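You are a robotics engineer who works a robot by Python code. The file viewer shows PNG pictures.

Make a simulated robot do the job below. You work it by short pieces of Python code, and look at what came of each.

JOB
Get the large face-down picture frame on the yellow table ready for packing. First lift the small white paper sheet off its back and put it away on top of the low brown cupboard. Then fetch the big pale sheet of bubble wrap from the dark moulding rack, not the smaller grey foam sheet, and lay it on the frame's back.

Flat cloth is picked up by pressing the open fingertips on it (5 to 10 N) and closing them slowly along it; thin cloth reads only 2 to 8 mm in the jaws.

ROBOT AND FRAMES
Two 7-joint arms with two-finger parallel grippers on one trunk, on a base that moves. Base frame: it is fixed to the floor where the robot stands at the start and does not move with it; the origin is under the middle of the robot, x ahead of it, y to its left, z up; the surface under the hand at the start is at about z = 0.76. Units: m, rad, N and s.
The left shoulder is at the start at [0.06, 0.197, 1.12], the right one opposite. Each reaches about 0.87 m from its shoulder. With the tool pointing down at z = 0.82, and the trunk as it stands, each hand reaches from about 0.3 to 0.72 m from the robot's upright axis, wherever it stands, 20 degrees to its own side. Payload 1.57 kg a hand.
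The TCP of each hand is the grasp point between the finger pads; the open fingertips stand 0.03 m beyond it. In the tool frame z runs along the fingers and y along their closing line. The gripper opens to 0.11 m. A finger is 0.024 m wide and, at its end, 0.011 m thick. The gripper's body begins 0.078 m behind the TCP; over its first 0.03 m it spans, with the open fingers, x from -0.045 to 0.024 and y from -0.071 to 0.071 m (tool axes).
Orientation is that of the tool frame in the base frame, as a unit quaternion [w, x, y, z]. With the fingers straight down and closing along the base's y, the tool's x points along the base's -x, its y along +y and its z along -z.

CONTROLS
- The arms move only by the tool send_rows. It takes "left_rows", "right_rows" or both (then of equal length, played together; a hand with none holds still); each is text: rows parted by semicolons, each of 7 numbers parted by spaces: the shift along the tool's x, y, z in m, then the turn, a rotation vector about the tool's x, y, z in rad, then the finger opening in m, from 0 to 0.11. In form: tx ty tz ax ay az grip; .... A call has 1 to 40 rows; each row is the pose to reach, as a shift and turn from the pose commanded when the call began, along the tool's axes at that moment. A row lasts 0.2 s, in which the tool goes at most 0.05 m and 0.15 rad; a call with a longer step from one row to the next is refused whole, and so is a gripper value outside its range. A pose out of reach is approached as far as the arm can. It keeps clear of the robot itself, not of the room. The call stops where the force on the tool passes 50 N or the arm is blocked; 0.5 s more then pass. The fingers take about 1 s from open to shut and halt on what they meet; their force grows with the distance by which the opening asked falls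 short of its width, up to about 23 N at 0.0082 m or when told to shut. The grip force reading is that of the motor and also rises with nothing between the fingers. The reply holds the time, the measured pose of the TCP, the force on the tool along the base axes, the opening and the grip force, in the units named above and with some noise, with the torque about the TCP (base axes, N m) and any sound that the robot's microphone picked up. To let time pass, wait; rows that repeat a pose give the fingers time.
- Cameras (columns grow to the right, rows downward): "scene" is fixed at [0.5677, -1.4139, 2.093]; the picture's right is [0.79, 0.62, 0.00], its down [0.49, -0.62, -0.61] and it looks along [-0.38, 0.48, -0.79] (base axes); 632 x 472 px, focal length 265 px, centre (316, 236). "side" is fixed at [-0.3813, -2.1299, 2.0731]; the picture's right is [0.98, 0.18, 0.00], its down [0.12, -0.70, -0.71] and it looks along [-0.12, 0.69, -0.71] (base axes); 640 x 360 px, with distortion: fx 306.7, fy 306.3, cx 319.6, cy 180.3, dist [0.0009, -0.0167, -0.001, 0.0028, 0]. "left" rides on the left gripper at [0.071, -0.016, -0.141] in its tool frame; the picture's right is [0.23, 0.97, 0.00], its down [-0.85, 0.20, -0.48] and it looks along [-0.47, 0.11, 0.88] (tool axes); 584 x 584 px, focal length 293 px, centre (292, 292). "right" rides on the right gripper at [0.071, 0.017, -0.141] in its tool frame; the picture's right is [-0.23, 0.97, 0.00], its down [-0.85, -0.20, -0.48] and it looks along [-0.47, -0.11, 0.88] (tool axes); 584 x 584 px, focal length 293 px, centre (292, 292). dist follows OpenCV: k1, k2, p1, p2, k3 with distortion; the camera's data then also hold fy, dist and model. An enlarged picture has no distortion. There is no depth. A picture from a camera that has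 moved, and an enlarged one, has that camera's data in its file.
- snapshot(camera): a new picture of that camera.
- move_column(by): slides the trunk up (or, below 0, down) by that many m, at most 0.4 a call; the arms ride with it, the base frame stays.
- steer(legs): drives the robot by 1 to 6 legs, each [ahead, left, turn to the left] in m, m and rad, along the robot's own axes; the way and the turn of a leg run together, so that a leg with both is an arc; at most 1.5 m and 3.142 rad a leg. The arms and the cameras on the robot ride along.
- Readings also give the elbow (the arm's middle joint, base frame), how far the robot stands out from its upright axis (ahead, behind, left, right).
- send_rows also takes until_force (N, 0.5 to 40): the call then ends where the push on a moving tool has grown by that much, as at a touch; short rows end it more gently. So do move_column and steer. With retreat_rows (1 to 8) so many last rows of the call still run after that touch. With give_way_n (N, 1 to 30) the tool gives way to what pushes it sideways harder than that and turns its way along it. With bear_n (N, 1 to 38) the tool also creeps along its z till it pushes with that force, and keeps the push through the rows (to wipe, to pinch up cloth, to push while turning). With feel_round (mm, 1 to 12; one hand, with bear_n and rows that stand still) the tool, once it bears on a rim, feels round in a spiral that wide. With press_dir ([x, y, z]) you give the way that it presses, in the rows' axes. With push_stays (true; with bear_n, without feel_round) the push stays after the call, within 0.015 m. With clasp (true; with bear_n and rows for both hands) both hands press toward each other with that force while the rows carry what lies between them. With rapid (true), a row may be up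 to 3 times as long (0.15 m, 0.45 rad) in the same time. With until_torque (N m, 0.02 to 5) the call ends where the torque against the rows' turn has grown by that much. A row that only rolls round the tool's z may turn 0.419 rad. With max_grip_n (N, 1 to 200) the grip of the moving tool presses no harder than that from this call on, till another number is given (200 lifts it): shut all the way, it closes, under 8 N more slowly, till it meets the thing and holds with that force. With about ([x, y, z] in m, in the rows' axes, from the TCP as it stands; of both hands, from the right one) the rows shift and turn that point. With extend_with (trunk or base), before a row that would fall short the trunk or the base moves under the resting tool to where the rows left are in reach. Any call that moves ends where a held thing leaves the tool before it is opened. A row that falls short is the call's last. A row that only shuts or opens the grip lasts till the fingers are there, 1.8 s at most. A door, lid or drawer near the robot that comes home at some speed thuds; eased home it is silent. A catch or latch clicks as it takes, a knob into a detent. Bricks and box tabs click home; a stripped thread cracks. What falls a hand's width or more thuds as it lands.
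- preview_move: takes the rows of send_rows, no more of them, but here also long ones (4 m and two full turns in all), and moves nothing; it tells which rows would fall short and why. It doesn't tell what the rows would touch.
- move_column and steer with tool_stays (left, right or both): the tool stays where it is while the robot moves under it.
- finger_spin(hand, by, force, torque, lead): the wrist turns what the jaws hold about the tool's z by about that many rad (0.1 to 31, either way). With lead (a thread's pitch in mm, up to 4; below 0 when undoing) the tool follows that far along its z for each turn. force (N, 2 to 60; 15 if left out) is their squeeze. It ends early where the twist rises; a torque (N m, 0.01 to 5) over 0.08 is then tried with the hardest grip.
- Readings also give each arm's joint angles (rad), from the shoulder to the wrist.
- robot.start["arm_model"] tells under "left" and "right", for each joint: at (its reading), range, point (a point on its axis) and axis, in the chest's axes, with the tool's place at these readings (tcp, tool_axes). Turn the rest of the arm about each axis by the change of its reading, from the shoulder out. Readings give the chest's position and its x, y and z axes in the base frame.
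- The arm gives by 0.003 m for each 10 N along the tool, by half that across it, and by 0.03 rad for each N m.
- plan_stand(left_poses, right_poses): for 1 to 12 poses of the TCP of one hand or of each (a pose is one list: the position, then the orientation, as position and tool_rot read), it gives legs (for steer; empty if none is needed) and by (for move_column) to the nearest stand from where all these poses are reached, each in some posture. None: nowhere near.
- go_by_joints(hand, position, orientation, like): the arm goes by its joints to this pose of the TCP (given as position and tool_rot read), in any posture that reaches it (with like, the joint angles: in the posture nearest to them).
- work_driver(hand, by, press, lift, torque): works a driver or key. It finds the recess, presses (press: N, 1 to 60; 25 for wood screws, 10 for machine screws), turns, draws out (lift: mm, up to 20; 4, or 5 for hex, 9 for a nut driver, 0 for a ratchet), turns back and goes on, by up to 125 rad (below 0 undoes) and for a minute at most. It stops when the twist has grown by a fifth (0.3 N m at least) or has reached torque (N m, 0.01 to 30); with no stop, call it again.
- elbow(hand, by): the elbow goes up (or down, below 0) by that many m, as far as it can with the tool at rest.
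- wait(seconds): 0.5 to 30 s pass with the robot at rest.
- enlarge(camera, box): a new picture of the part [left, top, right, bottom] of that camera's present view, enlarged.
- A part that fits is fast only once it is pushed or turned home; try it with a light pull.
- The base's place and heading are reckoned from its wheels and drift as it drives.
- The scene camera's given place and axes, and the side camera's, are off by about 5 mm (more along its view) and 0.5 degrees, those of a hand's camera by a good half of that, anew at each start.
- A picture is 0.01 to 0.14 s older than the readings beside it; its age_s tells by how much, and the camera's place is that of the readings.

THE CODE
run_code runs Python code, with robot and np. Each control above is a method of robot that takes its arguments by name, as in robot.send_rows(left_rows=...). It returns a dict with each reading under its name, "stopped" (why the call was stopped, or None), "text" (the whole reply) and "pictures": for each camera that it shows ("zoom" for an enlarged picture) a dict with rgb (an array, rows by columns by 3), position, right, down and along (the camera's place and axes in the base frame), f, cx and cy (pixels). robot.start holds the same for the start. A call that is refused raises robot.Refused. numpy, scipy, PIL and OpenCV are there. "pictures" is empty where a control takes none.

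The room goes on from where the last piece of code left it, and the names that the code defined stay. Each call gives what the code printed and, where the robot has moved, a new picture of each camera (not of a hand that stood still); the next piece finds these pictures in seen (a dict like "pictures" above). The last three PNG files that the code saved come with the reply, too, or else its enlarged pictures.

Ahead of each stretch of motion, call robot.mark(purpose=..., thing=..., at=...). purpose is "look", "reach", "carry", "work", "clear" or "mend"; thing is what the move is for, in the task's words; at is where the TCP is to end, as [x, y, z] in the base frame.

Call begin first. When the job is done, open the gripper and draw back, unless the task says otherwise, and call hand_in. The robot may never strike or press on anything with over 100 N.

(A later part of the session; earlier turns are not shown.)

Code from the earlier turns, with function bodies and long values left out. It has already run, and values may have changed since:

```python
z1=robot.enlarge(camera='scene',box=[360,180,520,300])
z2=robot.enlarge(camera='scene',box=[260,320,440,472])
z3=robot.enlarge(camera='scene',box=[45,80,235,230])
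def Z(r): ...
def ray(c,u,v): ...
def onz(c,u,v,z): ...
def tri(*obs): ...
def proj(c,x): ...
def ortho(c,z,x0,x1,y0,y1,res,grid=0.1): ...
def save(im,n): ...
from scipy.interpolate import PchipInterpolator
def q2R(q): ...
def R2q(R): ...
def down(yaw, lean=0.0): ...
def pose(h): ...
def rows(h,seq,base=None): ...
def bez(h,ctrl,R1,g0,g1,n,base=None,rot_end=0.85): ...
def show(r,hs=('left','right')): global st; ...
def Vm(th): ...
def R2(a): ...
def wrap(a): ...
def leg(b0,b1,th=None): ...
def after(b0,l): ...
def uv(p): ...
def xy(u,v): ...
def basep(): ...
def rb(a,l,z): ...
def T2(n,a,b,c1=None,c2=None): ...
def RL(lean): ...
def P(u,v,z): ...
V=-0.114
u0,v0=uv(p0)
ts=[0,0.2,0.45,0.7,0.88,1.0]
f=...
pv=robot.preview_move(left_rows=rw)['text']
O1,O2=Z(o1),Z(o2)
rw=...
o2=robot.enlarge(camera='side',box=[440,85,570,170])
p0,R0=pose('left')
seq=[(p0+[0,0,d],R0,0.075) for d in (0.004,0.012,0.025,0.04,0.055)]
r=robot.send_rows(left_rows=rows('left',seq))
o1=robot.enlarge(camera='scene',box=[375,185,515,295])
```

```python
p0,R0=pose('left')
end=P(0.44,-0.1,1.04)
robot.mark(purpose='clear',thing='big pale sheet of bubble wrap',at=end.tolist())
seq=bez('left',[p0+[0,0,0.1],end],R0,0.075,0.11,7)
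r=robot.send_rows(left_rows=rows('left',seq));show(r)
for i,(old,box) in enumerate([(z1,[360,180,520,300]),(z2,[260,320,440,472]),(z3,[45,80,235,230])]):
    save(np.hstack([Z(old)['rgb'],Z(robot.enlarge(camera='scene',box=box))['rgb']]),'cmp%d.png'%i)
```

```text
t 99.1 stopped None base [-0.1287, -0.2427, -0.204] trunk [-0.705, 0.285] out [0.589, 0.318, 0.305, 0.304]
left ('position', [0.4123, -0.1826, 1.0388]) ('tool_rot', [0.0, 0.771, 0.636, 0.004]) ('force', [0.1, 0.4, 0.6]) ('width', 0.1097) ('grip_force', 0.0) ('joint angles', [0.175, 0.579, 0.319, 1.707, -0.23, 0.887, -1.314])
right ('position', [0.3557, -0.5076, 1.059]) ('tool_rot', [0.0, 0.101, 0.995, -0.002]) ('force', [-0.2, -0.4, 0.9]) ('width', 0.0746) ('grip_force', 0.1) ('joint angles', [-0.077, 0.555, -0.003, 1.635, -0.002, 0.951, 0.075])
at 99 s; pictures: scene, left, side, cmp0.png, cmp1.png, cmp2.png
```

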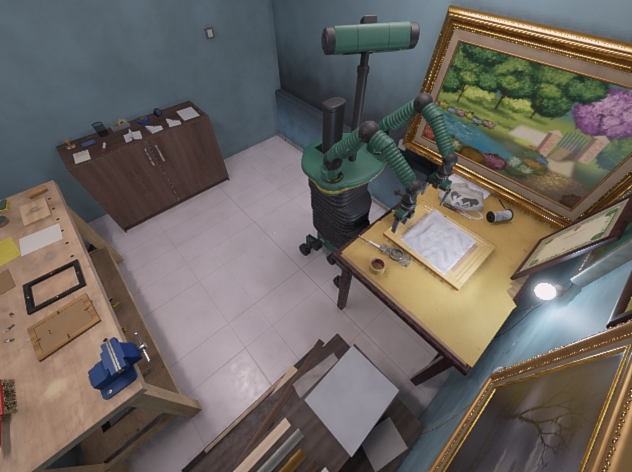

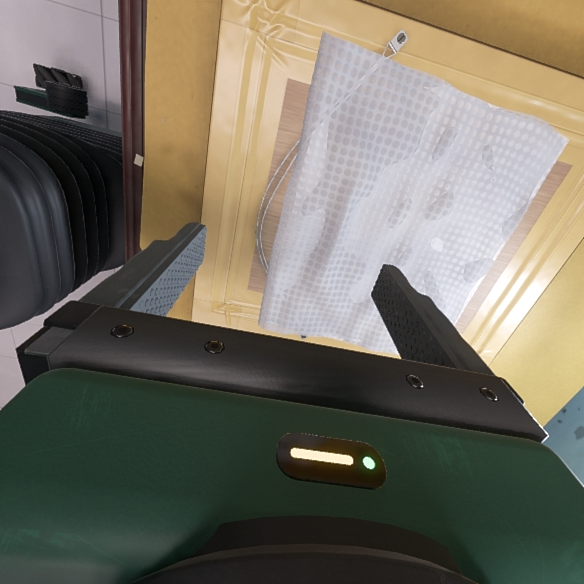

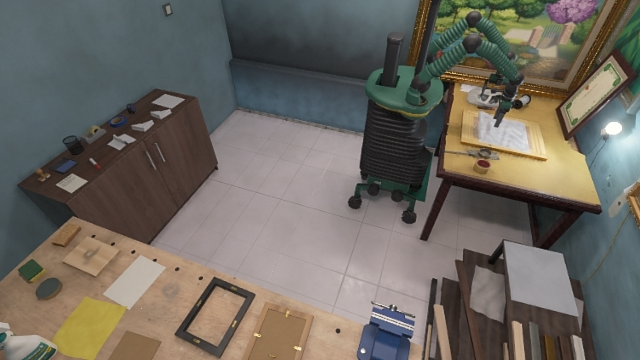

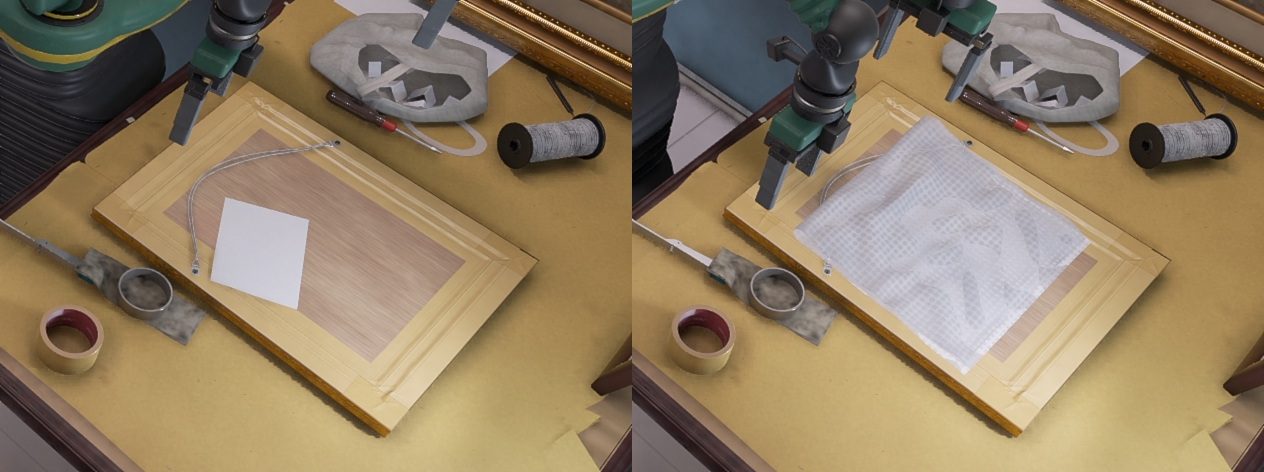

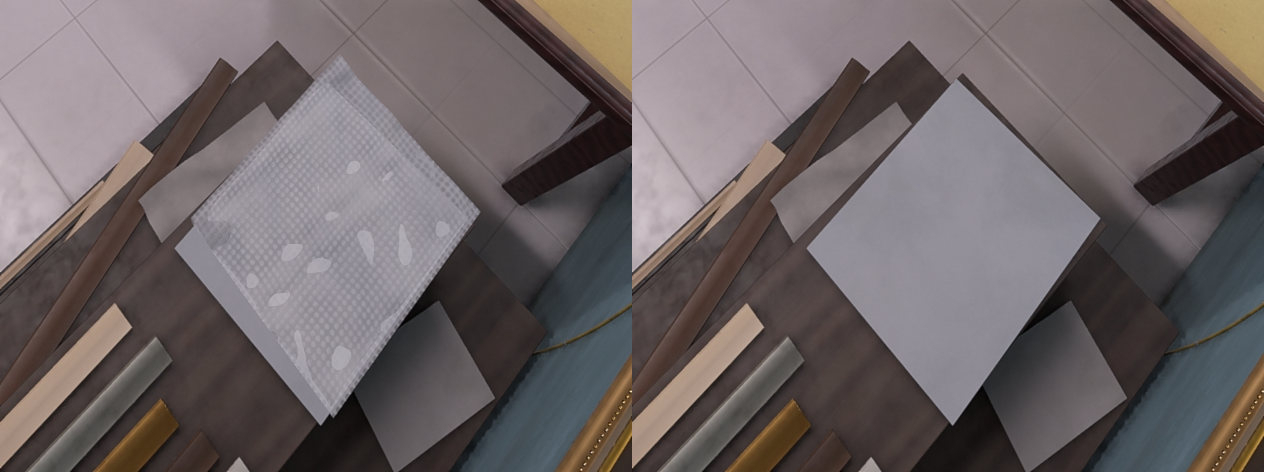

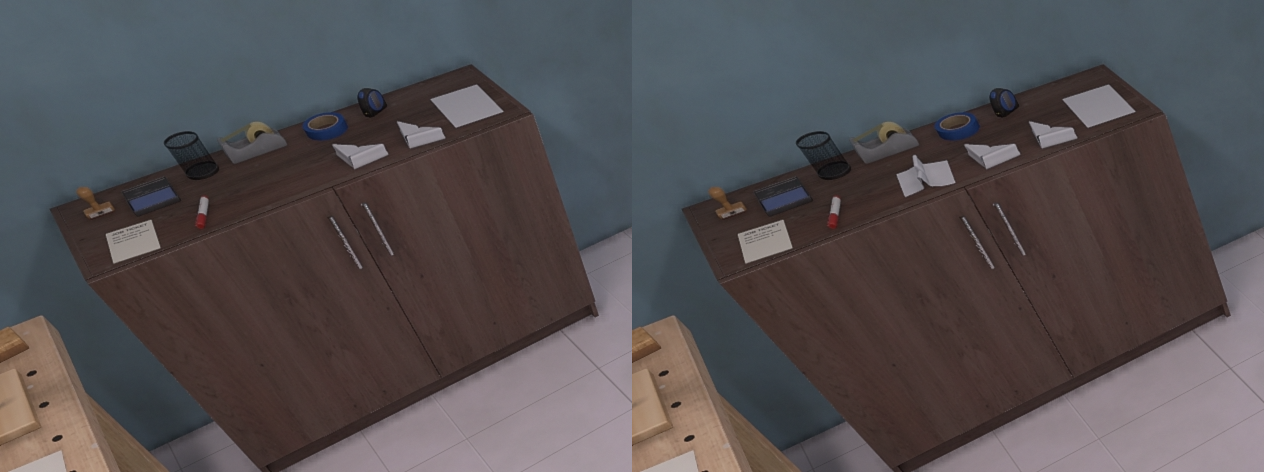

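Request:
hand_in()

```text
Handed in.
```

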